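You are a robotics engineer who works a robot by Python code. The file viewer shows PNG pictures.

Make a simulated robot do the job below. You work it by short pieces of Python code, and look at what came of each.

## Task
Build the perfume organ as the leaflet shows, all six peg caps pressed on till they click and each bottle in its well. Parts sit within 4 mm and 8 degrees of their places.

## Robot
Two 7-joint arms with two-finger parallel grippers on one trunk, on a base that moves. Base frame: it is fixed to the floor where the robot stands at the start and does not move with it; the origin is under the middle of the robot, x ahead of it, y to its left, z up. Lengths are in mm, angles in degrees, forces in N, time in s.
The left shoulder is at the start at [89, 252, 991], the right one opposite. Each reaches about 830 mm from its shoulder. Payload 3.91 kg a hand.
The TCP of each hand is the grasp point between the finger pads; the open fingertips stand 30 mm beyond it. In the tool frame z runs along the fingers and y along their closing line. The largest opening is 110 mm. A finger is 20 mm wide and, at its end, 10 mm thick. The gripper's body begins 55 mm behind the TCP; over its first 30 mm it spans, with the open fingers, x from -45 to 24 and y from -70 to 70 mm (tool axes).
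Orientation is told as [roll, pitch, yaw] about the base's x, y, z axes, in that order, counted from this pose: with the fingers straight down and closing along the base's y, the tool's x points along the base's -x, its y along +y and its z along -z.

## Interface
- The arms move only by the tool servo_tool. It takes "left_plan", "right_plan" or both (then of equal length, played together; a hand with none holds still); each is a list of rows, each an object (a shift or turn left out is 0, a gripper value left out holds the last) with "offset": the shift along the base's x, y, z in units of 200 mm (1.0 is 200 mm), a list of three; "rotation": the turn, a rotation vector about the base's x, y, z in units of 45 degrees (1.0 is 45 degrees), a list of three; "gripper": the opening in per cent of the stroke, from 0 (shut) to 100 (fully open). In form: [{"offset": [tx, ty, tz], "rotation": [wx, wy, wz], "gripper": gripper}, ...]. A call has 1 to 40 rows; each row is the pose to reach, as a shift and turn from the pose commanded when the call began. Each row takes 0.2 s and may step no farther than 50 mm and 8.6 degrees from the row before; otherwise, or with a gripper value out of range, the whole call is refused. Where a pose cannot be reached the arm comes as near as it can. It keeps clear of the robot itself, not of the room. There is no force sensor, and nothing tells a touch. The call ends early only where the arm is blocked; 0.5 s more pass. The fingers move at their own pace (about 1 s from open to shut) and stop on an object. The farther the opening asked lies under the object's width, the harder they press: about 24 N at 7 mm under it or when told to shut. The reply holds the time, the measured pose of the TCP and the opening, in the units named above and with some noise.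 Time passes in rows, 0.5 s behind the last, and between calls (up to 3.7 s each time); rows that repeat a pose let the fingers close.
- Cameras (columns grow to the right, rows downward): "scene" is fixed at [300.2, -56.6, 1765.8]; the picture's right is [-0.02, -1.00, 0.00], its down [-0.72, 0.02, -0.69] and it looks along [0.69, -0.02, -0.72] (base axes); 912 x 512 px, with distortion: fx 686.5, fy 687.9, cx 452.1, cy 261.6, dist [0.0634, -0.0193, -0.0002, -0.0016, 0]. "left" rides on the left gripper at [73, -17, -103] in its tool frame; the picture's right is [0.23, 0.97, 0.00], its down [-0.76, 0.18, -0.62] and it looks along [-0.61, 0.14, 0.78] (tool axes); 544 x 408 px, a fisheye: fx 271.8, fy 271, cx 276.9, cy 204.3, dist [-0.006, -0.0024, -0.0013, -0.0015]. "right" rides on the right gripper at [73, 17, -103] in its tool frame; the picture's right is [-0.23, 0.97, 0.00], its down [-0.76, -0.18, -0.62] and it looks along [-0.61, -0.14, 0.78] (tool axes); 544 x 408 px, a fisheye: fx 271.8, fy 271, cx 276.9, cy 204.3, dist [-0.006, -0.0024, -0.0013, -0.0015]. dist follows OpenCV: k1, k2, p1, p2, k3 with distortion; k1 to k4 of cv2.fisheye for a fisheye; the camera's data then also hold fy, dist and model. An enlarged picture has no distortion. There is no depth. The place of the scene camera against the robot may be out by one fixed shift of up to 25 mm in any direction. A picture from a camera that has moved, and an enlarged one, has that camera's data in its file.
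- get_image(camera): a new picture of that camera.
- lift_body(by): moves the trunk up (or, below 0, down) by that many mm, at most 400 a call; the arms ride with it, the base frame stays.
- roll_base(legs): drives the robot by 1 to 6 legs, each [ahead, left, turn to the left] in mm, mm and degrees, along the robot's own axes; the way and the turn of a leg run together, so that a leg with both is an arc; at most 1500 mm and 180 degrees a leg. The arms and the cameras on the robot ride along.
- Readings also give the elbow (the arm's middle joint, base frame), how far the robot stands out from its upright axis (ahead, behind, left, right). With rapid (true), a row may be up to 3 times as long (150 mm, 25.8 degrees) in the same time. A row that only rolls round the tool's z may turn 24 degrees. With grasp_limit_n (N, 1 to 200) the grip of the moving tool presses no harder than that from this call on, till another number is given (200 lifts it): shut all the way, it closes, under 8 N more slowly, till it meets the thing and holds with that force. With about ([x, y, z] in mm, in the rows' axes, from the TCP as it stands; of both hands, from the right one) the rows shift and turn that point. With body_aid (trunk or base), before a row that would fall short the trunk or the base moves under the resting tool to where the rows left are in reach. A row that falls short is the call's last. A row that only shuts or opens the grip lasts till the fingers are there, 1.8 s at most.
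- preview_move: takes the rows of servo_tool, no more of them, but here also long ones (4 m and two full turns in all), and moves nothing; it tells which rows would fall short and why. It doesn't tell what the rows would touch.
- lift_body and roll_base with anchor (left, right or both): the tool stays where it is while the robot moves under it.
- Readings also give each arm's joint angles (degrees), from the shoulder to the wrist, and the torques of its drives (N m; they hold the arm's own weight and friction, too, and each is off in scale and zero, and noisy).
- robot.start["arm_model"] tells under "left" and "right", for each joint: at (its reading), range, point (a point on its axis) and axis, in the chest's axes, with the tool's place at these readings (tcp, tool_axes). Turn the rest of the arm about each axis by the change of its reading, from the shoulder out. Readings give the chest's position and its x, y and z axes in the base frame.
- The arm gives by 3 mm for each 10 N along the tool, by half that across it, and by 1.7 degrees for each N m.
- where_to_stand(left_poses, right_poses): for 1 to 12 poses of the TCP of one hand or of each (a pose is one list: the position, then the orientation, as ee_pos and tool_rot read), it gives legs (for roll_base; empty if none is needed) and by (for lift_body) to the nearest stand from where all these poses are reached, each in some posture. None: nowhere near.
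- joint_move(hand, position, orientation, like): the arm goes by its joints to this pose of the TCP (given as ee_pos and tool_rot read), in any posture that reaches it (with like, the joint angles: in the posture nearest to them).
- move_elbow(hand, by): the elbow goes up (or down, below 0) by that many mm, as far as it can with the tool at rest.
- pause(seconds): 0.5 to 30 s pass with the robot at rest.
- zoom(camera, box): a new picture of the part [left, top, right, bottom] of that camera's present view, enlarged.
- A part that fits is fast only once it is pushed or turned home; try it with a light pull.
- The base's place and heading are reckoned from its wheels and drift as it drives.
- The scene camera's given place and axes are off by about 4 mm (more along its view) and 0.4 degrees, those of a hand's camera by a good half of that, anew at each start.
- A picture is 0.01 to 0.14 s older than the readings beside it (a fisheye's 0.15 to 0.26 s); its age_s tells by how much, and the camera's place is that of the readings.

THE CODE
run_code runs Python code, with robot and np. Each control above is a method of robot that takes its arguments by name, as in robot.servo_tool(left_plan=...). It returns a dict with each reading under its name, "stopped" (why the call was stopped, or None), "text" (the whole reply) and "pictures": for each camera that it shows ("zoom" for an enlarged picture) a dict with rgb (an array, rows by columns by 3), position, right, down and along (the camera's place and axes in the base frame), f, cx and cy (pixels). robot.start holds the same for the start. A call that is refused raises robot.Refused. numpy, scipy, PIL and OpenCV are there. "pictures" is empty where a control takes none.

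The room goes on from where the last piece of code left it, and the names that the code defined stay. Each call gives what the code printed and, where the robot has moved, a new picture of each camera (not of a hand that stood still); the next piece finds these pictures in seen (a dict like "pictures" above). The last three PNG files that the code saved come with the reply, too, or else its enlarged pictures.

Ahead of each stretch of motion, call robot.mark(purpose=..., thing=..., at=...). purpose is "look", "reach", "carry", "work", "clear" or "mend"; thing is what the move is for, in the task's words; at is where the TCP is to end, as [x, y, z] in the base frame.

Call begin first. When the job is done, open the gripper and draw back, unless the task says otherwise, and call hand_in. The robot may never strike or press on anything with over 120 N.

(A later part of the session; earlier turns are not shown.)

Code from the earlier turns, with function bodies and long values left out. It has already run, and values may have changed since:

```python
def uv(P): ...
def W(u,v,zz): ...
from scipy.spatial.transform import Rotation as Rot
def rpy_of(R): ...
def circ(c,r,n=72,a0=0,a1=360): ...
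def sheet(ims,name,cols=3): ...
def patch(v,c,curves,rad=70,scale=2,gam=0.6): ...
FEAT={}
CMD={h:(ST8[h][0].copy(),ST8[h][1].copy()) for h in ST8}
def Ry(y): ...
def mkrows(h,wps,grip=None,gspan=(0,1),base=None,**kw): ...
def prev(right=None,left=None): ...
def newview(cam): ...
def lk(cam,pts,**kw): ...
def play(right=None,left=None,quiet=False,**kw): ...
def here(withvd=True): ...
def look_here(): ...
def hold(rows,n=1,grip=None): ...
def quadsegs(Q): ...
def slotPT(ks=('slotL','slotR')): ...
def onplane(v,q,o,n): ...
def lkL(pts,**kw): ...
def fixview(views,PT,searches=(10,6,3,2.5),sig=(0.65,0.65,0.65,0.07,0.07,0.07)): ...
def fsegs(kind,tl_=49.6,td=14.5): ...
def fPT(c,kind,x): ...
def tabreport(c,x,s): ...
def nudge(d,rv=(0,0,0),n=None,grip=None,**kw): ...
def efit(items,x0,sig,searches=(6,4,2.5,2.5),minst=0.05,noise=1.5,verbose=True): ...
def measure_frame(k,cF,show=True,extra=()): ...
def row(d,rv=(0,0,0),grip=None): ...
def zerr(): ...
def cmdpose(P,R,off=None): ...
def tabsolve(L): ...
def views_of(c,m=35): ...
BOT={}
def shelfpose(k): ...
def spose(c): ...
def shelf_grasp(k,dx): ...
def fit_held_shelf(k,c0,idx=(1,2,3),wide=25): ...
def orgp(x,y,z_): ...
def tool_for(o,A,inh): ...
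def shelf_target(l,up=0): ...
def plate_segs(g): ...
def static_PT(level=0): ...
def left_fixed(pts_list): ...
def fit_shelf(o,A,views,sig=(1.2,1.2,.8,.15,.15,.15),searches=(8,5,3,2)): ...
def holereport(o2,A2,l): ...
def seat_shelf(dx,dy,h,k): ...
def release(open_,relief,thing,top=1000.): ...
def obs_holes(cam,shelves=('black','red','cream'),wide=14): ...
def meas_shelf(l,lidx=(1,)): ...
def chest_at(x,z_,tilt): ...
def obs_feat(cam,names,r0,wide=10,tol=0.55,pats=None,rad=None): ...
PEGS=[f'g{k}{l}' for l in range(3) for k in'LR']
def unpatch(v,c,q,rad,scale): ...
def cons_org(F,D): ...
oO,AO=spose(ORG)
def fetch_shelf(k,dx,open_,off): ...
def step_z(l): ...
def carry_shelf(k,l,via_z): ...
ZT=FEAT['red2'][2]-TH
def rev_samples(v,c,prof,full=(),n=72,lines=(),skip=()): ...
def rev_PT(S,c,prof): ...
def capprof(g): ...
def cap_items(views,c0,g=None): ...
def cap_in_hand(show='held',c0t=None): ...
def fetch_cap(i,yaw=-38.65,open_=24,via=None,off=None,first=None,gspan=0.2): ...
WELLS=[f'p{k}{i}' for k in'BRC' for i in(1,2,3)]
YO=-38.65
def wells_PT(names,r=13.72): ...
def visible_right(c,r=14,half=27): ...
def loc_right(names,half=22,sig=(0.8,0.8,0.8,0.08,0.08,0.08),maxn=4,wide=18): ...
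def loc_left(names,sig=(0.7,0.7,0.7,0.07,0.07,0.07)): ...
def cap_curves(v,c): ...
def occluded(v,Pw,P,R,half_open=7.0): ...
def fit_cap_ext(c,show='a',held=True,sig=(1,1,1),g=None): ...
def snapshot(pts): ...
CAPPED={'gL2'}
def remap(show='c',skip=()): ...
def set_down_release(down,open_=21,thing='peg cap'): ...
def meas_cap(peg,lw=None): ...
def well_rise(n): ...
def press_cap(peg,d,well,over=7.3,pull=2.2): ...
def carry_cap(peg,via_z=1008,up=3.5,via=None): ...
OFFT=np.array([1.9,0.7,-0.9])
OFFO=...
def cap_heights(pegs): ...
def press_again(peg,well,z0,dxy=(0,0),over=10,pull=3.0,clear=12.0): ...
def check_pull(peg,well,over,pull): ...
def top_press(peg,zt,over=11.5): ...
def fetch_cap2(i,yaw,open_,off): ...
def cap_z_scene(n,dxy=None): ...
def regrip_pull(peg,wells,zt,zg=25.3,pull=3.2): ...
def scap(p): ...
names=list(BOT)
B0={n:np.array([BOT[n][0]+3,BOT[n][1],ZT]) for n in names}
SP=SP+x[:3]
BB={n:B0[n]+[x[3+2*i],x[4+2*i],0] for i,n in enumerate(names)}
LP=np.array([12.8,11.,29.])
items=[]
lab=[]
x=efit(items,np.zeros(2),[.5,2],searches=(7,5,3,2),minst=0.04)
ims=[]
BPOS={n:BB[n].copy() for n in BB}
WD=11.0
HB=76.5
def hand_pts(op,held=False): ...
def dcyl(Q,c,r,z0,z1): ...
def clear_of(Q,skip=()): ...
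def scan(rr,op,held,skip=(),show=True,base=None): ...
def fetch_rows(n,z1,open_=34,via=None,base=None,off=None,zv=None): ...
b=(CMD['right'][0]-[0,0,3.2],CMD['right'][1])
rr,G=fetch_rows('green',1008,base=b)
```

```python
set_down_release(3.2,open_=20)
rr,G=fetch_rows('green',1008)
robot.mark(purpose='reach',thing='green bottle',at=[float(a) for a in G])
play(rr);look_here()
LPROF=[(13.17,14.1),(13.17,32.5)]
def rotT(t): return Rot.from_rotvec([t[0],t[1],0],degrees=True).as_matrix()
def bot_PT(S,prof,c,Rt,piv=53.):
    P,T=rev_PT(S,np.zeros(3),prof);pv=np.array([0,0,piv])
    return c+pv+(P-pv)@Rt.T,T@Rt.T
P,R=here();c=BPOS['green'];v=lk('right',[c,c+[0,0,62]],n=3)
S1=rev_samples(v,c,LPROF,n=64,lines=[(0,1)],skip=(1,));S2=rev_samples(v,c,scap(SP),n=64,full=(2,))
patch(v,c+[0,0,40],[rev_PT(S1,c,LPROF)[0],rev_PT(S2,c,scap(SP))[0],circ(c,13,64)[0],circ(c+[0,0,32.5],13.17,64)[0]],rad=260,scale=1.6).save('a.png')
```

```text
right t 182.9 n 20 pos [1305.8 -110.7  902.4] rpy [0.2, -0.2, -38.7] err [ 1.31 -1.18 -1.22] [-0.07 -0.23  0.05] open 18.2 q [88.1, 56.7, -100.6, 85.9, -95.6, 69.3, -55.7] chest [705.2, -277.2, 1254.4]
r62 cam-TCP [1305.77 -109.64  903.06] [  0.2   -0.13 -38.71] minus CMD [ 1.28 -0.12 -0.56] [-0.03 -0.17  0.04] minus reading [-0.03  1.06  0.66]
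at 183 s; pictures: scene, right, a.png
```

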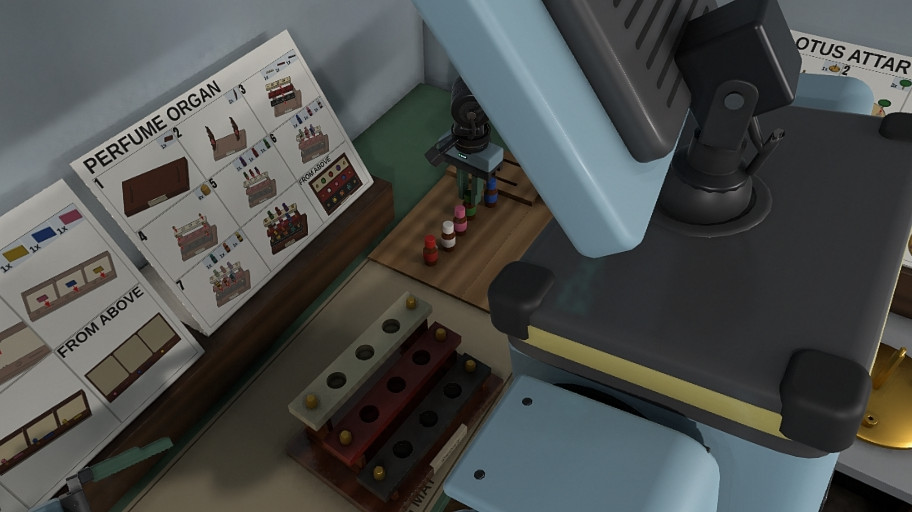

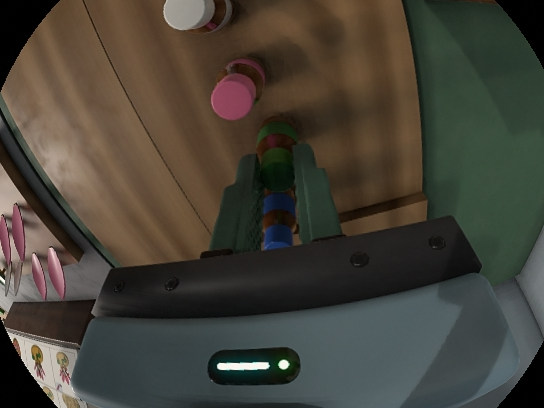

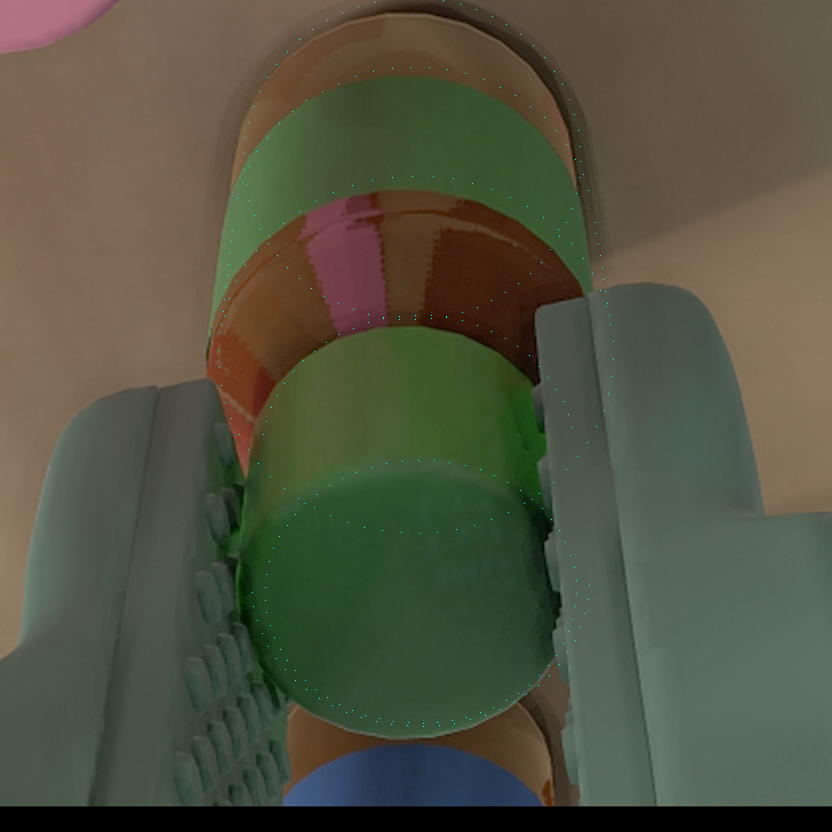

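```python
def near_ring(v,c,i,prof,half=75,n=24):
    dv=v['position']-c;ph=np.arctan2(dv[1],dv[0]);return np.array([(i,i,0,ph+np.radians(a)) for a in np.linspace(-half,half,n)])
items=[]
for n,k in[('red','s'),('red','r1'),('blue','s'),('blue','r1'),('purple','s'),('purple','r1'),('purple','r2'),('teal','s'),('teal','r1'),('white','r1')]:
    c=BB[n];v=views_of(c+[0,0,30],m=40).get(k);S=near_ring(v,c,1,LPROF,half=60)
    items.append((v,lambda x,S=S,c=c:rev_PT(S,c,[(13.17,14.1),(13.17,33+x[0])])))
x=efit(items,np.zeros(1),[1.5],searches=(5,3,2),minst=0.04);ZL=33+x[0];print(ZL)
BPROF=[(13.17,14.1),(13.17,ZL),(SP[0],SP[1]),(SP[0],SP[2]-0.8),(SP[0]-0.8,SP[2]),(12.9,0.6)]
def bot_samples(v,c,bottom=False,top=True):
    dv=v['position']-c;ph=np.arctan2(dv[1],dv[0]);al=np.arccos(13.17/max(np.hypot(dv[0],dv[1]),14))
    S=[near_ring(v,c,0,BPROF,half=72),near_ring(v,c,1,BPROF,half=60),near_ring(v,c,2,BPROF,half=65,n=16)]
    S.append(np.array([(0,1,t,ph+s*al) for s in(-1,1) for t in np.linspace(.1,.9,10)]))
    if top: S.append(np.array([(3,3,0,ph+np.pi+np.radians(a)) for a in np.linspace(-60,60,16)]))
    if bottom: S.append(near_ring(v,c,5,BPROF,half=70))
    return np.vstack(S)
def bottle_in_hand(show='held',b0=None,sig=(1.5,1,1,1,.5)):
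    P,R=here();b0=np.array([0,-0.7,HB]) if b0 is None else b0;c0=P+R@b0
    Rup=R@np.diag([-1,1,-1.])@Rot.from_euler('z',-rpy_of(R)[2],degrees=True).as_matrix()
    v=lk('right',[c0,c0+[0,0,62]],n=3);S=bot_samples(v,c0)
    S=S[~occluded(v,rev_PT(S,c0,BPROF)[0],P,R,half_open=9.5)]
    def model(x):
        Rb=R@Rot.from_rotvec([x[4],x[3],0],degrees=True).as_matrix()@R.T@Rup
        pv=P+R@(b0-[0,0,53]+x[:3]);return pv-Rb@np.array([0,0,53.]),Rb
    def fn(x):
        cb,Rb=model(x);Pp,T=rev_PT(S,np.zeros(3),BPROF);return cb+Pp@Rb.T,T@Rb.T
    x=efit([(v,fn)],np.zeros(5),sig,searches=(20,12,7,4,3),minst=0.03)
    cb,Rb=model(x);b=R.T@(cb-P);print('bottle bottom in tool',b,'axis in tool',R.T@Rb[:,2],'axis in room',Rb[:,2],'bottom',cb)
    if show: patch(v,c0+[0,0,40],[fn(x)[0]],rad=260,scale=1.2).save(show+'.png')
    return b,R.T@Rb[:,2]
BH,BA_=bottle_in_hand()
remap(show=None);newview('left');loc_left(WELLS)
for n in PEGS: print(n,cap_z_scene(n)[:2])
```

```text
efit [0.28] +- [0.05] n [24, 24, 24, 24, 24, 24, 24, 24, 24, 24] med px 0.15
33.2795071846129
efit [ 0.09  0.06 -0.65  0.1   0.03] +- [0.17 0.08 0.29 0.16 0.14] n [85] med px 0.25
bottle bottom in tool [ 0.18 -0.67 75.85] axis in tool [-0.  0. -1.] axis in room [-0. -0.  1.] bottom [1305.51 -109.96  827.21]
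moved {'pB1': [0.1, -0.2], 'pB2': [0.1, -0.0], 'pB3': [0.1, -0.0], 'pR1': [0.1, -0.3], 'pR2': [0.2, -0.1], 'pR3': [0.1, -0.0], 'pC1': [0.1, -0.3], 'pC2': [0.1, -0.1], 'pC3': [0.2, -0.1]}
efit [1.1  0.23 0.38 0.04 0.02 0.07] +- [0.34 0.31 0.34 0.03 0.04 0.04] n [432] med px 0.15
gL0 (np.float64(0.21), np.float64(-8.71))
gR0 (np.float64(-0.55), np.float64(-7.66))
gL1 (np.float64(-0.08), np.float64(-7.8))
gR1 (np.float64(-0.11), np.float64(-7.55))
gL2 (np.float64(0.02), np.float64(-8.19))
gR2 (np.float64(0.21), np.float64(-7.68))
at 183 s; pictures: held.png
```

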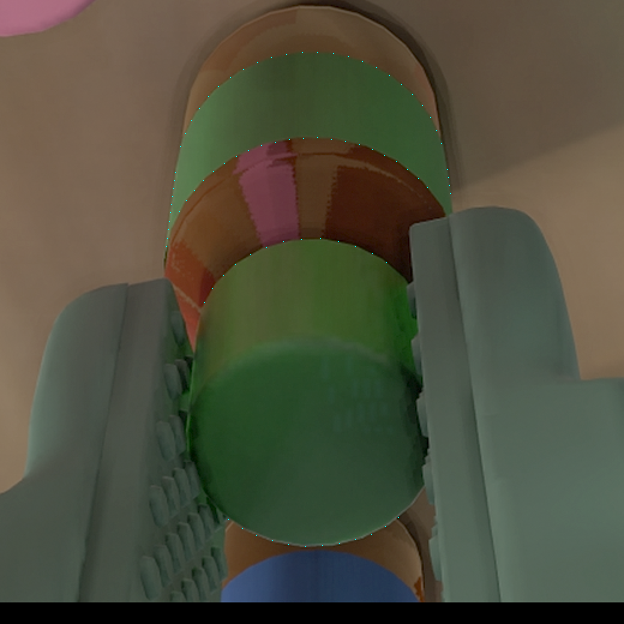

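```python
from PIL import Image
ims=[]
for box in([290,140,380,230],[230,145,300,215],[280,100,350,175],[190,240,270,320]):
    z=robot.zoom(camera='scene',box=box)['pictures']['zoom']['rgb']
    im=Image.fromarray((255*(z/255.)**0.7).astype('uint8'));ims.append(im.resize((int(im.width*760/im.height),760),Image.LANCZOS))
sheet(ims,'a',2)
```

```text
at 183 s; pictures: none, as the robot has not moved
```

View a.png

```text
The path a.png is not an absolute path, it should start with `/`. Maybe you meant /a.png?
```

```python
import os
print(os.getcwd(),[i.size for i in ims])
ims2=[i.resize((i.width*440//i.height,440),Image.LANCZOS) for i in ims]
sheet(ims2,'leaf',2)
```

```text
/workdir/runs/start0 [(1348, 760), (1348, 760), (1348, 760), (1348, 760)]
at 183 s; pictures: leaf.png
```

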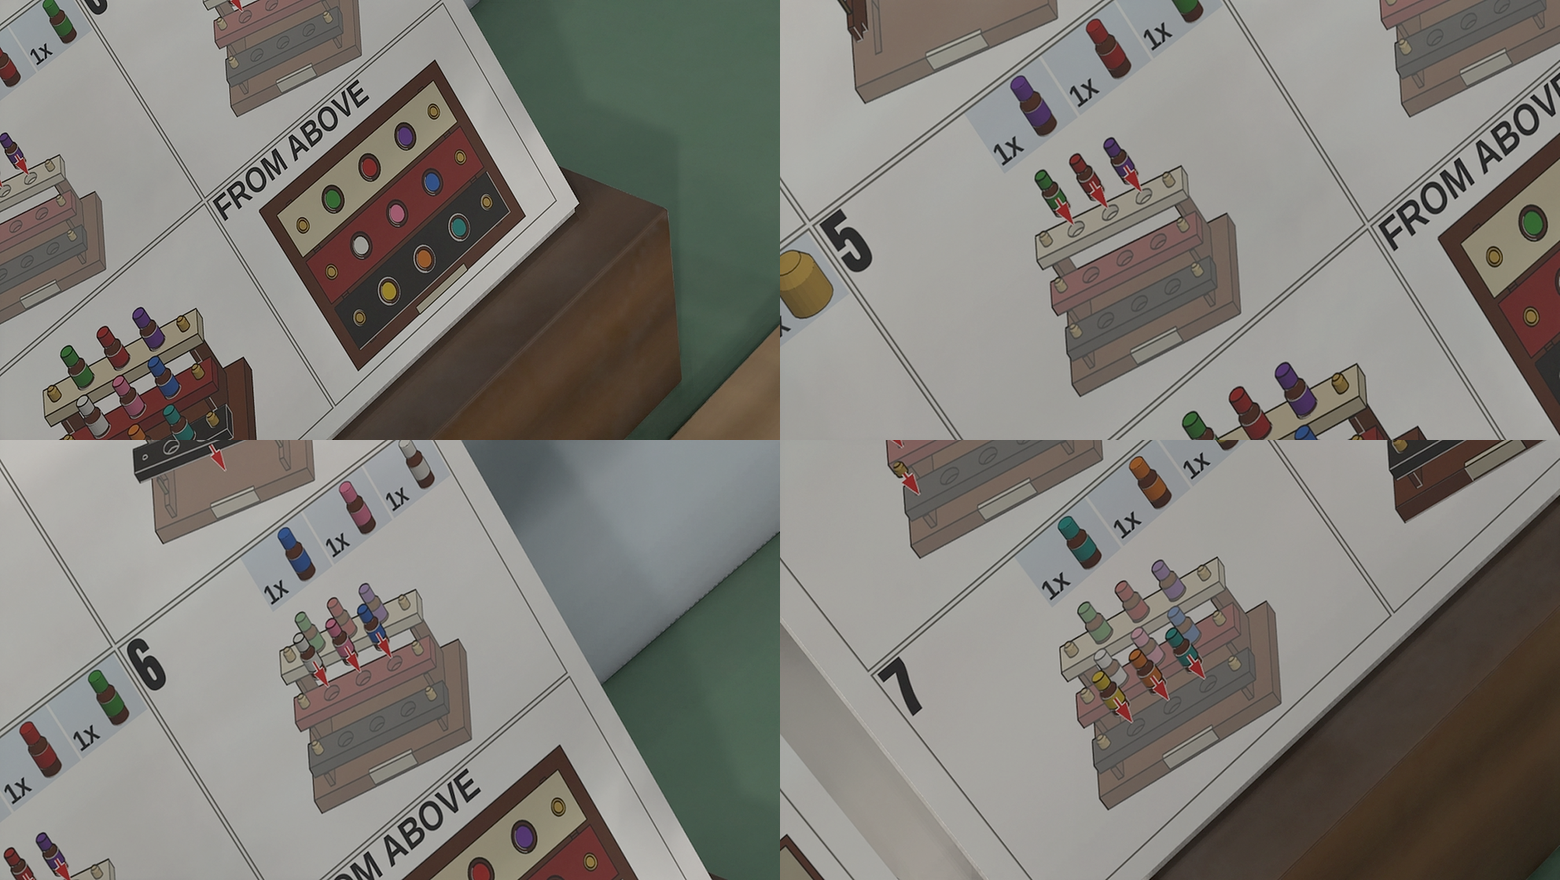

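```python
def carry_rows(well,via,z0=985,zv=1060,up=3.0,off=None):
    RT=Ry(YO);T=FEAT[well]+[0,0,up]-RT@BH;Tc,Rc=cmdpose(T,RT,off=OFFO if off is None else off);P0,R0_=CMD['right']
    wp=[([P0[0],P0[1],z0],R0_)]+[(p,Rc) for p in via]+[([Tc[0],Tc[1],zv],Rc),(Tc+[0,0,1.0],Rc)]
    rr=mkrows('right',wp,blend=[25]+[50]*len(via)+[18,18],acc=14,vend=8)
    rr.append(dict(rr[-1],offset=[rr[-1]['offset'][0],rr[-1]['offset'][1],rr[-1]['offset'][2]-1.0/200]))
    return rr,T
rr,T=carry_rows('pC1',[W(-120,185,1060)],zv=1056)
scan(rr,19.5,True,skip=('green',));prev(rr)
```

```text
[425. 172.] 911 [128. 256.] ('pink', 20.6)
[425. 172.] 932 [128. 256.] ('pink', 20.6)
[425. 172.] 967 [128. 256.] ('pink', 20.4)
[396. 160.] 994 [ 98. 247.] ('pink', 17.5)
[356. 143.] 1007 [ 56. 235.] ('pink', 34.0)
[316. 127.] 1019 [ 15. 224.] ('white', 46.5)
[276. 111.] 1032 [-27. 212.] ('red', 61.6)
[236.  94.] 1044 [-69. 200.] ('red', 79.4)
[194.  80.] 1055 [-111.  190.] ('shelfC', 60.5)
[150.  71.] 1059 [-156.  186.] ('gR2', 34.2)
[105.  67.] 1059 [-201.  187.] ('gR2', 18.1)
[61. 64.] 1058 [-246.  188.] ('gR2', 17.9)
[18. 60.] 1057 [-289.  189.] ('shelfC', 33.9)
[-17.  57.] 1057 [-324.  190.] ('shelfC', 33.3)
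[-45.  55.] 1056 [-351.  191.] ('shelfC', 32.6)
[-58.  53.] 1044 [-365.  191.] ('shelfC', 20.2)
[-59.  53.] 1031 [-366.  191.] ('shelfC', 8.0)
[-59.  53.] 1027 [-366.  191.] ('shelfC', 3.4)
[-59.  53.] 1026 [-366.  191.] ('shelfC', 2.4)
every row is in reach
at 183 s; pictures: scene
```

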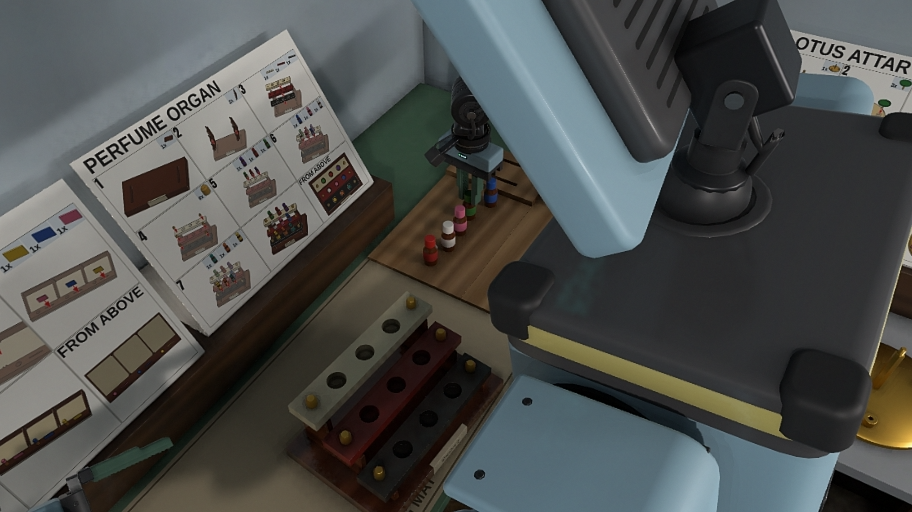

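```python
def fit_bottle_ext(c,cams=('scene','left'),show='b',held=True,sig=(1,1,1),g=None):
    P,R=here();items=[]
    Rb=np.eye(3)
    if held:
        a=R@BA_;Rb=Rot.from_rotvec(np.cross([0,0,1.],a)).as_matrix()
    for cam in cams:
        v=lk(cam,[c+[0,0,5],c+[0,0,45]],n=3);S=bot_samples(v,c,top=not held)
        if held: S=S[~occluded(v,rev_PT(S,c,BPROF)[0],P,R,half_open=9.5)]
        def fn(x,S=S):
            Pp,T=rev_PT(S,np.zeros(3),BPROF);return c+x+Pp@Rb.T,T@Rb.T
        if len(S)>5: items.append((v,fn))
    x=efit(items,np.zeros(3),sig,searches=(9,6,3,2),minst=0.04)
    out=[]
    for v,f in items:
        rad=int(36*v['f']/np.dot(c-v['position'],v['along']));out.append(patch(v,c+[0,0,20],[f(x)[0]]+([circ(g,13.71,60)[0]] if g is not None else []),rad=rad,scale=260/rad))
    if show: sheet(out,show,2)
    return c+x
def meas_bottle(well,lw):
    global BH,BA_
    look_here();BH,BA_=bottle_in_hand(None,BH);ims=loc_right([w for w in WELLS if w!=well and w not in FULL]);P,R=here();c=P+R@BH;g=FEAT[well]
    print('true-CMD',P-CMD['right'][0],'RIGHT: bottom minus well (organ axes)',AO@(c-g),'tilt',rpy_of(R)[:2])
    newview('scene');loc_left(lw)
    c2=fit_bottle_ext(c,g=g,sig=(1,1,1));print('EXT:',AO@(c2-g))
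    v=lk('right',[g,g+[0,0,25]],n=3);rad=int(24*v['f']/np.dot(g-v['position'],v['along']))
    patch(v,g+[0,0,6],[circ(g,13.71,60)[0],circ(c,12.9,60)[0]],rad=rad,scale=300/rad).save('a.png')
    return c-g,c2-g
FULL=set()
rr,T=carry_rows('pC1',[W(-120,185,1060)],z0=1000,zv=1056)
if prev(rr):
    robot.mark(purpose='carry',thing='green bottle',at=[float(a) for a in T-[0,0,3+WD]])
    play(rr);d,d2=meas_bottle('pC1',['pR1','pR2','pR3','pB1','pB2','pB3'])
```

```text
every row is in reach
right t 187.0 n 19 pos [ 853.3  100.2 1022.5] rpy [0.2, -0.3, -38.7] err [ 0.67 -0.05 -3.27] [-0.13 -0.31  0.05] open 18.2 q [99.0, -2.6, -95.2, 85.0, -90.6, 85.1, 1.1] chest [705.3, -276.9, 1254.1]
r63 cam-TCP [ 854.13  100.27 1024.33] [  0.18  -0.19 -38.7 ] minus CMD [ 1.5   0.02 -1.44] [-0.08 -0.21  0.05] minus reading [0.83 0.07 1.83]
efit [-0.3  -0.11  0.65  0.16 -0.02] +- [0.17 0.08 0.3  0.17 0.15] n [83] med px 0.27
bottle bottom in tool [ 0.02 -0.76 76.5 ] axis in tool [-0. -0. -1.] axis in room [-0. -0.  1.] bottom [853.98  99.72 947.83]
wells used ['pR1', 'pB1', 'pB2']
efit [-0.37 -1.15 -0.51 -0.01  0.05  0.01 -0.04] +- [0.3  0.23 0.46 0.06 0.07 0.06 0.04] n [39, 45, 44] med px 0.43
true-CMD [ 1.94  1.18 -0.89] RIGHT: bottom minus well (organ axes) [0.78 0.18 1.95] tilt [ 0.22 -0.22]
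efit [ 1.08  0.27  0.3   0.04 -0.01  0.06] +- [0.36 0.36 0.42 0.04 0.05 0.04] n [288] med px 0.18
efit [-0.8   0.78  1.74] +- [0.12 0.1  0.1 ] n [38, 81] med px 0.35
EXT: [-0.34  0.29  3.69]
at 187 s; pictures: scene, right, b.png, a.png
```

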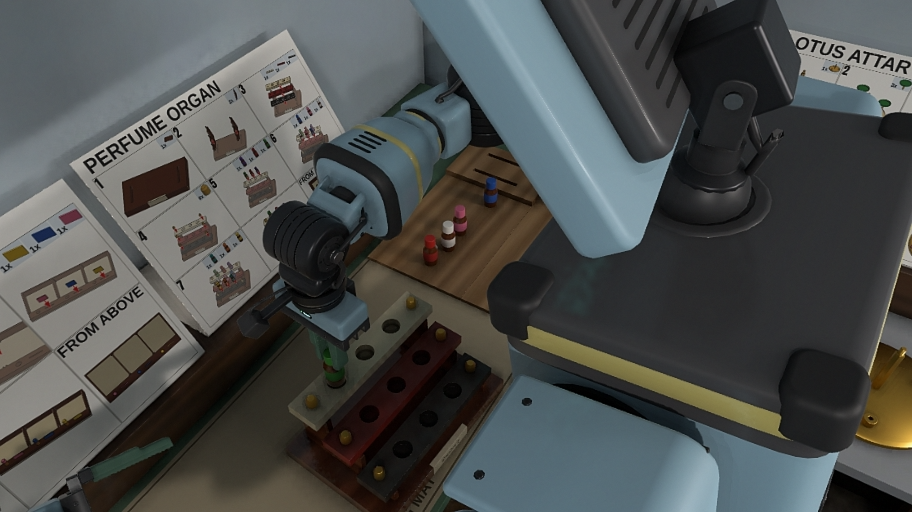

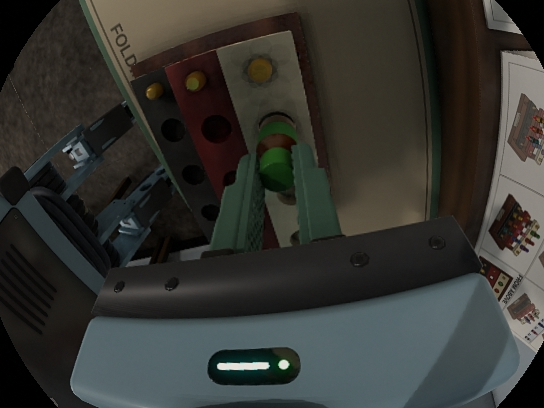

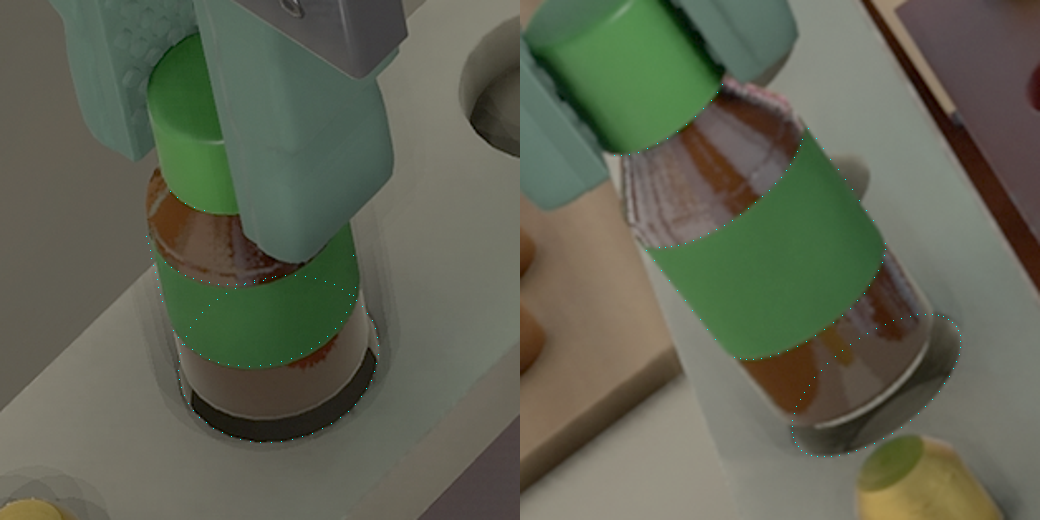

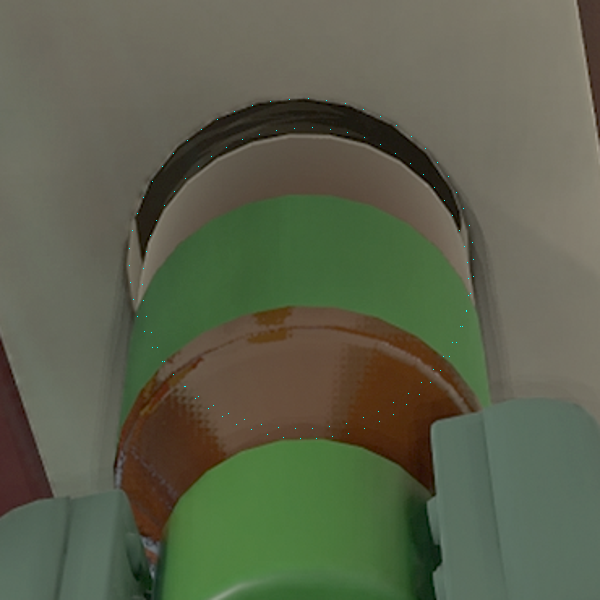

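```python
def lower_bottle(well,d,depth=10.8,lw=None):
    g=FEAT[well];dxy=-np.array([d[0],d[1],0]);dn=d[2]+depth
    play([row(dxy+[0,0,-z]) for z in(min(1.5,d[2]*0.45),d[2]+1.0,d[2]+5,dn-2,dn-0.4,dn)],quiet=True)
    lag=zerr();newview('right');newview('scene');loc_left(lw)
    c=fit_bottle_ext(g-[0,0,depth],g=g,sig=(.6,.6,1.5));print('lag',lag,'bottom minus well',AO@(c-g));return c-g
LWB=['pR1','pR2','pR3','pB1','pB2','pB3']
e=lower_bottle('pC1',AO.T@np.array([-0.2,0.25,3.6]),lw=LWB)
```

```text
efit [ 1.12  0.22  0.37  0.04 -0.01  0.05] +- [0.36 0.36 0.42 0.04 0.05 0.04] n [288] med px 0.19
efit [ 0.28  0.27 -0.07] +- [0.09 0.06 0.09] n [52, 81] med px 0.22
lag -0.349315113576381 bottom minus well [  0.05   0.39 -10.87]
at 188 s; pictures: scene, right, b.png
```

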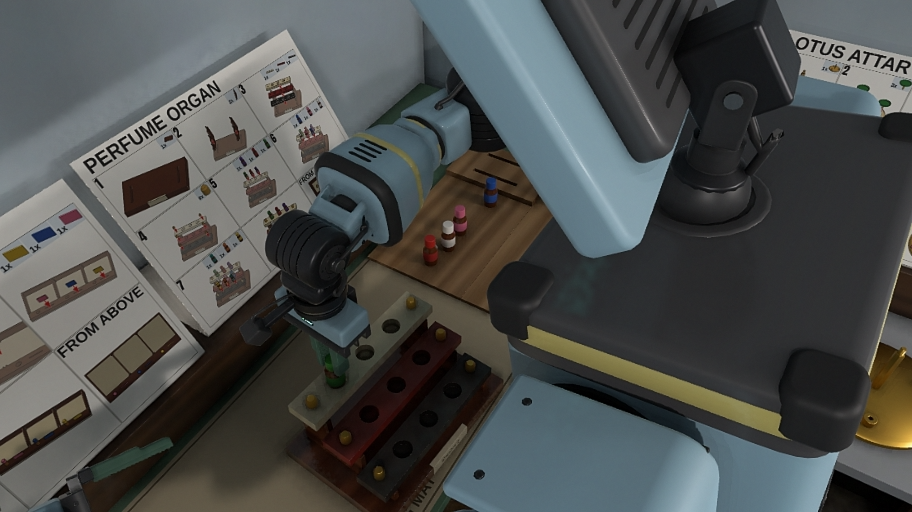

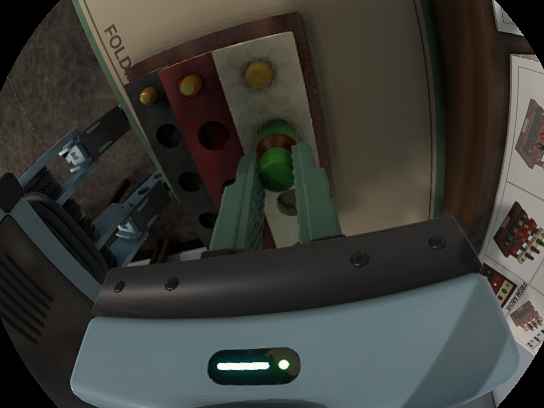

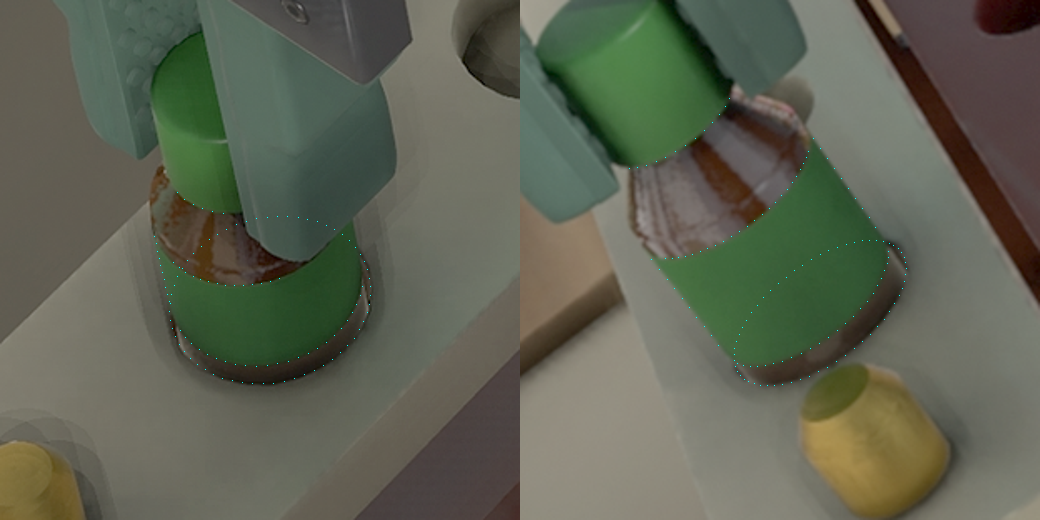

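```python
def let_go(name,well,down=1.0,open_=31):
    P0,R0_=CMD['right']
    robot.mark(purpose='clear',thing=name+' bottle',at=[float(P0[0]),float(P0[1]),float(P0[2]+30)])
    play([row([0,0,-down]),row([0,0,-down],grip=open_)],quiet=True)
    BPOS[name]=FEAT[well]-[0,0,WD];FULL.add(well)
def fetch_bottle(n,z1,via=None,zv=None,off=None,minc=8,skip=(),open_=31):
    global BH,BA_
    rr,G=fetch_rows(n,z1,open_=open_,via=via,zv=zv,off=off)
    cl=scan(rr,open_*1.1,False,skip=(n,)+tuple(skip),show=False);print('clearances',cl)
    if min(c[1] for c in cl)<minc or not prev(rr): print('NOT RUN');return False
    robot.mark(purpose='reach',thing=n+' bottle',at=[float(a) for a in G])
    play(rr);look_here();BH,BA_=bottle_in_hand();return True
let_go('green','pC1')
rr,G=fetch_rows('red',1046,open_=31,via=[W(-130,205,1030)] and [(W(-130,205,1030),CMD['right'][1])])
scan(rr,34,False,skip=('red',));prev(rr)
```

```text
[-59.  53.] 1019 [-365.  191.] ('green', 7.0)
[-52.  54.] 1041 [-359.  191.] ('green', 7.2)
[-14.  61.] 1043 [-321.  193.] ('green', 16.1)
[30. 68.] 1040 [-276.  196.] ('green', 42.5)
[74. 76.] 1037 [-231.  199.] ('gR2', 44.8)
[118.  83.] 1034 [-186.  202.] ('gR2', 39.7)
[161.  94.] 1026 [-142.  207.] ('gR2', 38.9)
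[200. 109.] 1009 [-102.  219.] ('shelfC', 55.6)
[234. 128.] 987 [-67. 234.] ('shelfC', 76.3)
[262. 145.] 966 [-36. 248.] ('white', 70.1)
[281. 156.] 944 [-17. 256.] ('white', 43.4)
[284. 158.] 922 [-14. 258.] ('white', 31.3)
[284. 158.] 909 [-14. 258.] ('white', 29.7)
[284. 158.] 904 [-14. 258.] ('white', 28.2)
[284. 158.] 904 [-14. 258.] ('white', 28.2)
every row is in reach
at 189 s; pictures: scene, right
```

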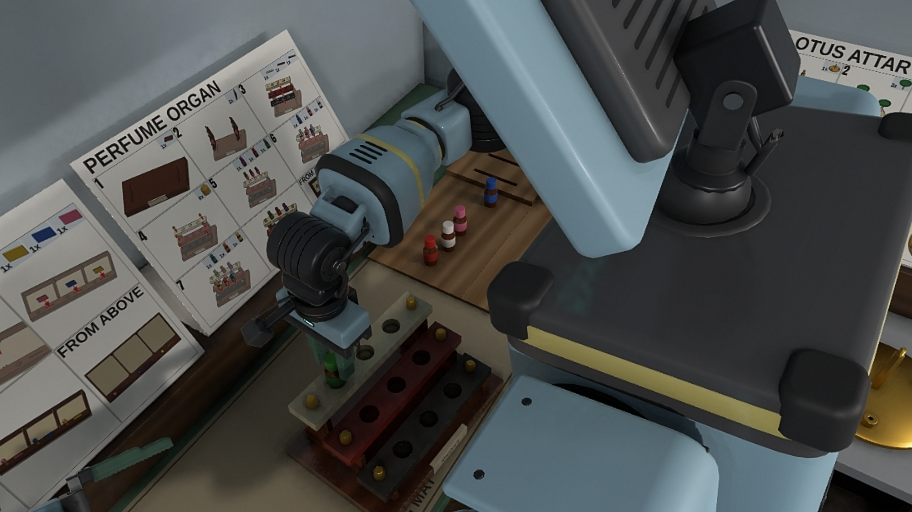

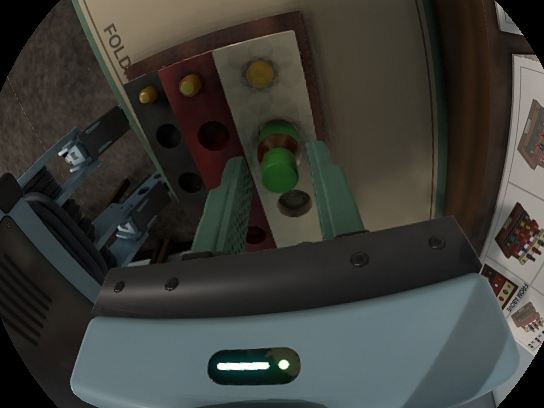

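```python
fetch_bottle('red',1048,via=[(W(-130,205,1030),CMD['right'][1])],minc=6)
newview('scene');newview('left');loc_left(LWB)
g=FEAT['pC1'];c=fit_bottle_ext(g-[0,0,11.5],held=False,g=g,sig=(1,1,1.5));print('green',AO@(c-g))
```

```text
clearances [('green', 7.0), ('green', 7.3), ('green', 16.9), ('green', 41.8), ('gR2', 46.1), ('gR2', 40.3), ('gR2', 39.1), ('shelfC', 55.4), ('shelfC', 75.8), ('white', 70.5), ('white', 43.6), ('white', 31.3), ('white', 29.7), ('white', 28.2), ('white', 28.2)]
every row is in reach
right t 192.8 n 15 pos [1187.7  -31.4  903.8] rpy [0.2, -0.3, -38.7] err [1.92 0.54 0.18] [-0.13 -0.31  0.05] open 18.3 q [89.7, 43.5, -102.5, 93.0, -99.1, 71.2, -34.8] chest [705.4, -276.9, 1254.0]
r65 cam-TCP [1187.83  -31.35  904.34] [  0.21  -0.28 -38.66] minus CMD [2.04 0.58 0.72] [-0.11 -0.29  0.09] minus reading [0.13 0.05 0.54]
efit [-0.04  0.11  0.81  0.19  0.8 ] +- [0.17 0.08 0.3  0.17 0.14] n [84] med px 0.38
bottle bottom in tool [ 0.13 -1.33 77.31] axis in tool [-0.    0.01 -1.  ] axis in room [0.01 0.01 1.  ] bottom [1187.35  -32.32  827.03]
efit [1.13 0.25 0.26 0.04 0.   0.06] +- [0.36 0.36 0.42 0.04 0.05 0.04] n [287] med px 0.18
efit [0.28 0.22 0.63] +- [0.08 0.05 0.08] n [97, 100] med px 0.26
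green [  0.08   0.35 -10.87]
at 193 s; pictures: scene, right, held.png, b.png
```

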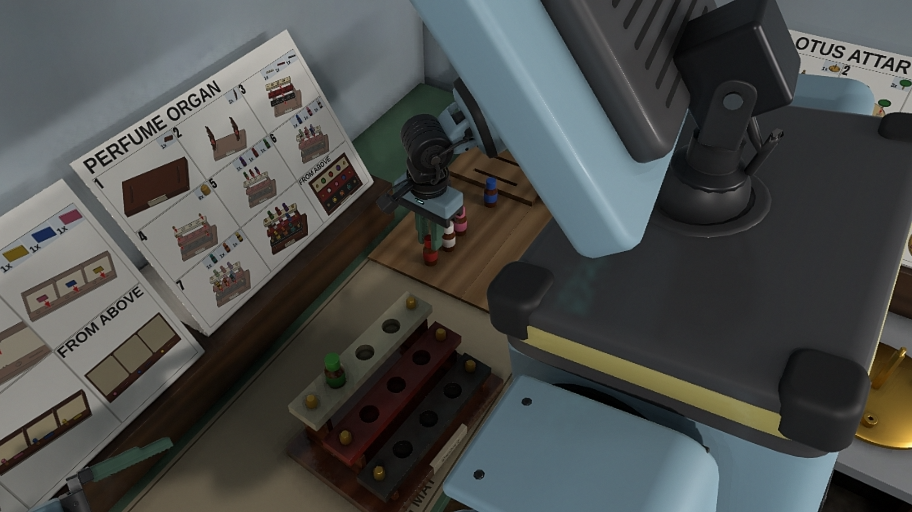

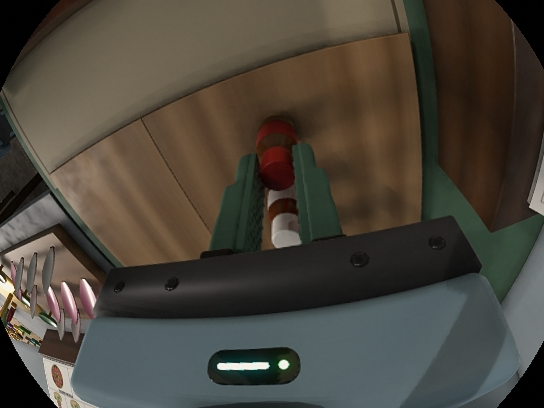

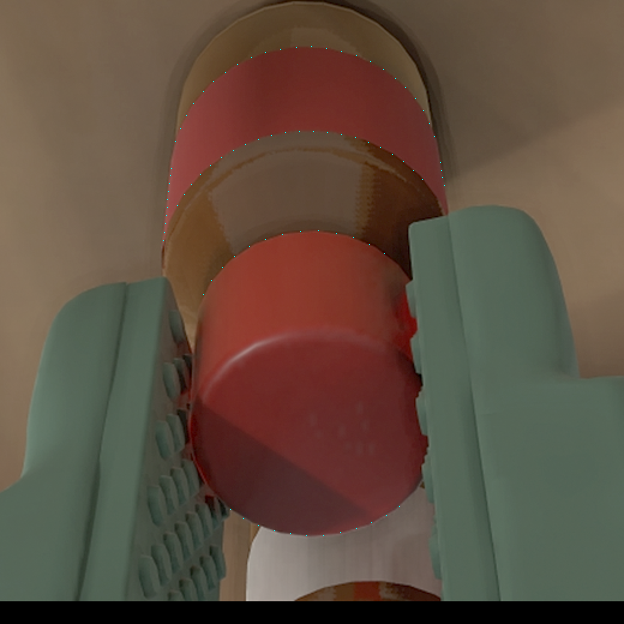

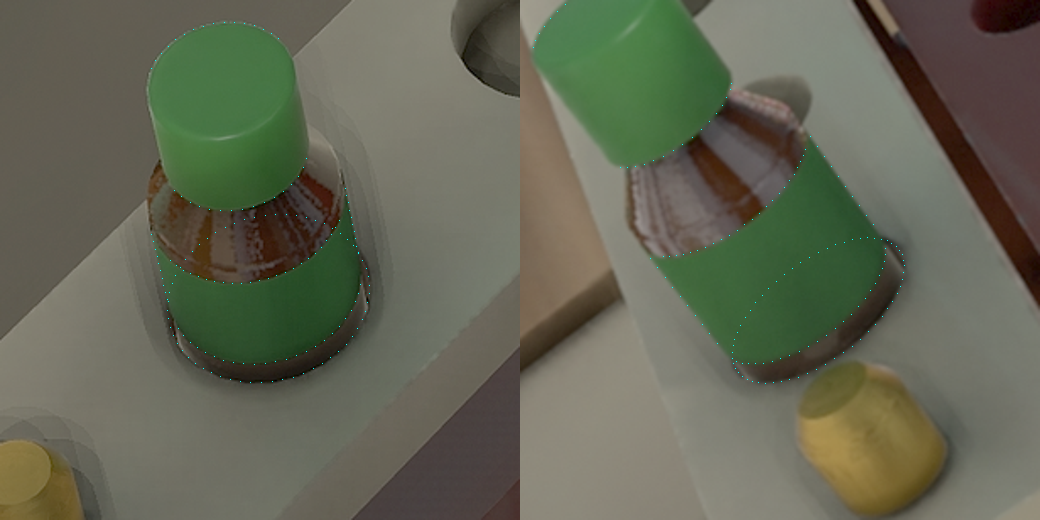

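```python
def carry_bottle(n,well,via,z0,zv,lw,minc=10,off=None,bh=None):
    global BH
    BH=np.array([BH[0],-0.75,BH[2]+0.4]) if bh is None else bh
    rr,T=carry_rows(well,via,z0=z0,zv=zv,off=off)
    cl=scan(rr,19.5,True,skip=(n,well[1]),show=False);print('clearances',cl)
    if min(c[1] for c in cl)<minc or not prev(rr): print('NOT RUN');return None,None
    robot.mark(purpose='carry',thing=n+' bottle',at=[float(a) for a in T-[0,0,3+WD]])
    play(rr);return meas_bottle(well,lw)
d,d2=carry_bottle('red','pC2',[W(-125,215,1060)],975,1056,LWB,off=OFFO+AO.T@np.array([-0.2,0.3,0.3]))
```

```text
clearances [('white', 23.2), ('white', 23.2), ('white', 23.7), ('white', 37.4), ('white', 75.7), ('gR2', 84.9), ('gR2', 47.9), ('gR2', 21.2), ('gR2', 19.6), ('gR2', 31.9), ('green', 45.8), ('green', 32.8), ('green', 32.1), ('green', 32.1), ('green', 32.1)]
every row is in reach
right t 196.1 n 15 pos [ 898.7   62.6 1025.1] rpy [0.1, -0.2, -38.7] err [ 0.83 -1.05 -2.22] [-0.15 -0.17  0.05] open 18.3 q [99.7, 7.5, -95.6, 96.4, -90.9, 84.7, 2.3] chest [705.4, -276.8, 1254.0]
r66 cam-TCP [ 899.87   64.34 1025.77] [  0.21  -0.22 -38.75] minus CMD [ 1.99  0.69 -1.55] [-0.07 -0.25 -0.  ] minus reading [1.17 1.74 0.67]
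efit [-0.27  0.04 -0.21  0.28  0.76] +- [0.17 0.08 0.29 0.17 0.14] n [86] med px 0.32
bottle bottom in tool [ 0.12 -1.42 77.49] axis in tool [-0.    0.01 -1.  ] axis in room [0.01 0.01 1.  ] bottom [899.29  63.35 948.27]
wells used ['pR2', 'pR1', 'pB2', 'pB3']
efit [ 0.54 -0.04 -1.29 -0.01  0.01 -0.03 -0.08] +- [0.27 0.2  0.37 0.06 0.07 0.04 0.03] n [38, 42, 44, 45] med px 0.47
true-CMD [ 1.5   0.78 -0.26] RIGHT: bottom minus well (organ axes) [ 0.74 -1.26  3.15] tilt [ 0.23 -0.22]
efit [ 1.12  0.23  0.24  0.04 -0.    0.05] +- [0.36 0.36 0.42 0.04 0.05 0.04] n [288] med px 0.15
efit [-0.9   0.09  0.85] +- [0.12 0.08 0.12] n [58, 56] med px 0.31
EXT: [-0.02 -1.76  3.99]
at 196 s; pictures: scene, right, b.png, a.png
```

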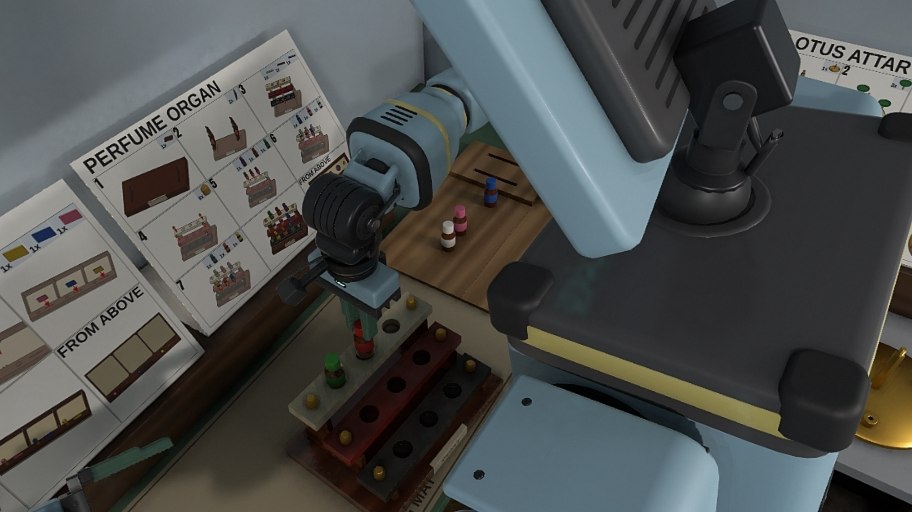

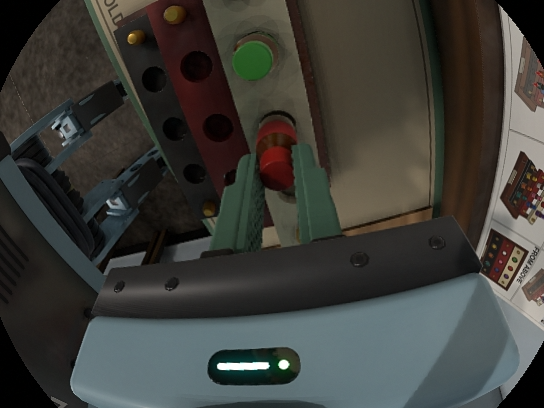

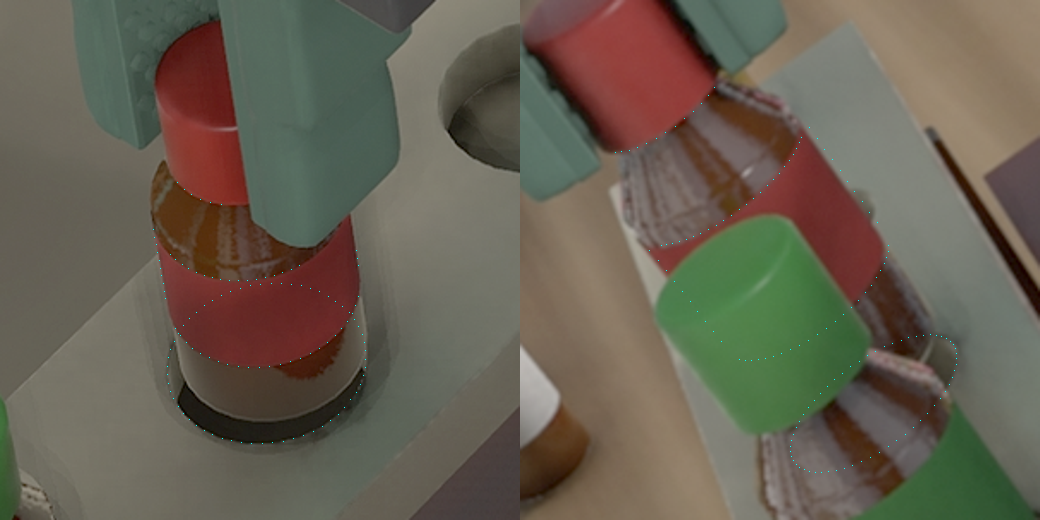

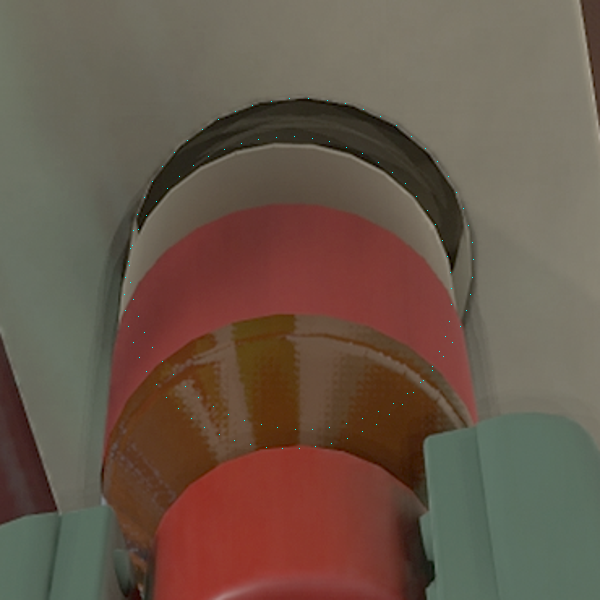

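```python
def lower_bottle(well,d,depth=11.2,lw=None,cams=('scene','left')):
    g=FEAT[well];dxy=-np.array([d[0],d[1],0]);dn=d[2]+depth
    zs=[min(1.0,d[2]*0.3)]+([d[2]*0.6] if np.linalg.norm(dxy)>0.8 else [])+[d[2]+1.0,d[2]+5,dn-2,dn-0.4,dn]
    play([row(dxy+[0,0,-z]) for z in zs],quiet=True)
    lag=zerr();newview('right');newview('scene');loc_left(lw)
    c=fit_bottle_ext(g-[0,0,10.9],cams=cams,g=g,sig=(.6,.6,1.5));print('lag',lag,'bottom minus well',AO@(c-g));return c-g,lag
e,lag=lower_bottle('pC2',AO.T@np.array([0.15,-1.55,3.9]),lw=LWB)
```

```text
efit [ 1.09  0.16  0.35  0.04 -0.01  0.05] +- [0.36 0.36 0.42 0.04 0.05 0.04] n [288] med px 0.19
efit [ 1.16  0.47 -0.02] +- [0.13 0.07 0.15] n [58, 54] med px 0.26
lag 1.5314355552724237 bottom minus well [  0.62   1.09 -10.92]
at 198 s; pictures: scene, right, b.png
```

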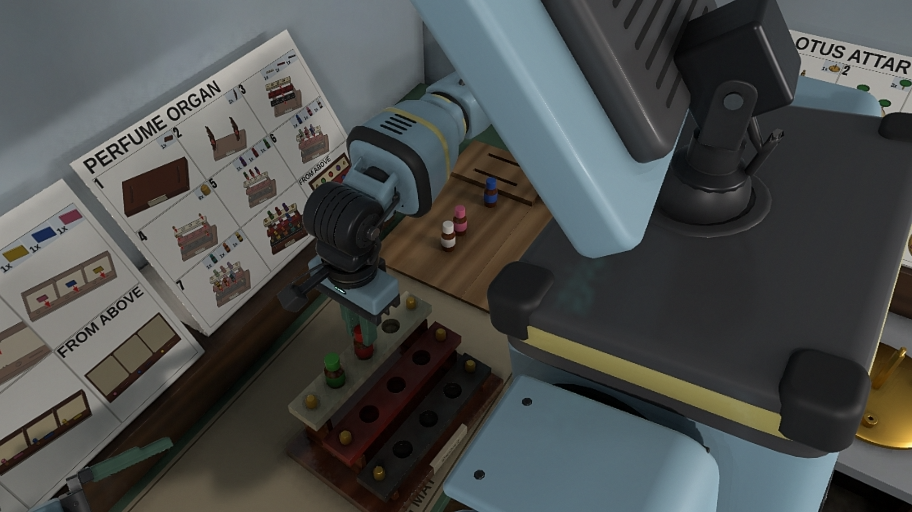

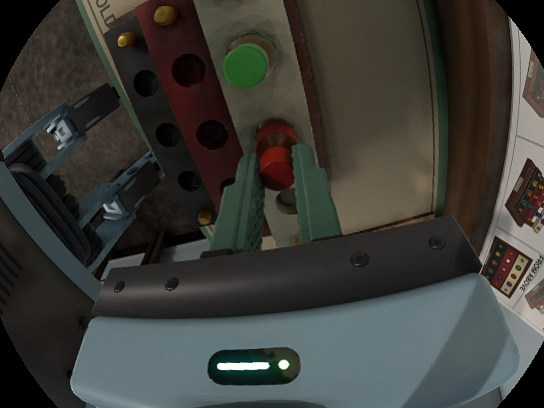

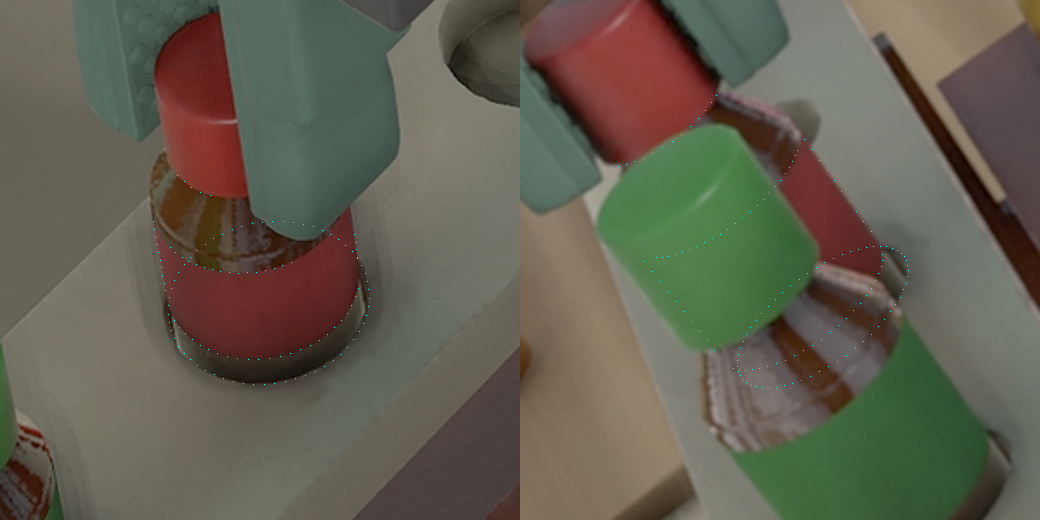

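```python
let_go('red','pC2',down=0.0)
OFFT=np.array([1.7,0.3,-0.3])
fetch_bottle('purple',1048,via=[(W(-110,175,1030),CMD['right'][1])],minc=6)
def check_placed(wells,cams=('scene',)):
    newview('scene');ims=[]
    for w in wells:
        g=FEAT[w];c=g-[0,0,10.9];v=lk('scene',[c+[0,0,5],c+[0,0,55]],n=3);S=bot_samples(v,c)
        dv=v['position']-c;dv[2]=0;dv/=np.linalg.norm(dv);s=np.array([-dv[1],dv[0],0])
        def fn(x):
            Rb=Rot.from_rotvec([x[2],x[3],0],degrees=True).as_matrix();Pp,T=rev_PT(S,np.zeros(3),BPROF);return c+s*x[0]+[0,0,x[1]]+Pp@Rb.T,T@Rb.T
        x=efit([(v,fn)],np.zeros(4),[1,2,1.5,1.5],searches=(9,6,3,2),minst=0.04,verbose=False);print(w,'side',x[0].round(2),'depth',(10.9-x[1]).round(2),'tilt',x[2:].round(2))
        rad=int(34*v['f']/np.dot(c-v['position'],v['along']));ims.append(patch(v,c+[0,0,30],[fn(x)[0],circ(g,13.71,60)[0]],rad=rad,scale=200/rad))
    sheet(ims,'b',3)
check_placed(['pC1','pC2'])
```

```text
clearances [('red', 5.9), ('red', 6.0), ('red', 17.8), ('red', 44.4), ('gR2', 43.2), ('gR2', 48.4), ('shelfC', 74.1), ('shelfC', 106.9), ('white', 104.8), ('white', 98.1), ('pink', 97.1), ('blue', 95.0), ('blue', 86.9), ('teal', 61.8), ('teal', 43.3), ('orange', 33.8), ('orange', 31.9), ('orange', 30.7), ('orange', 30.7)]
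NOT RUN
pC1 side -0.31 depth 9.81 tilt [ 0.03 -0.29]
pC2 side -0.11 depth 9.22 tilt [ 0.04 -0.06]
at 198 s; pictures: scene, right, b.png
```

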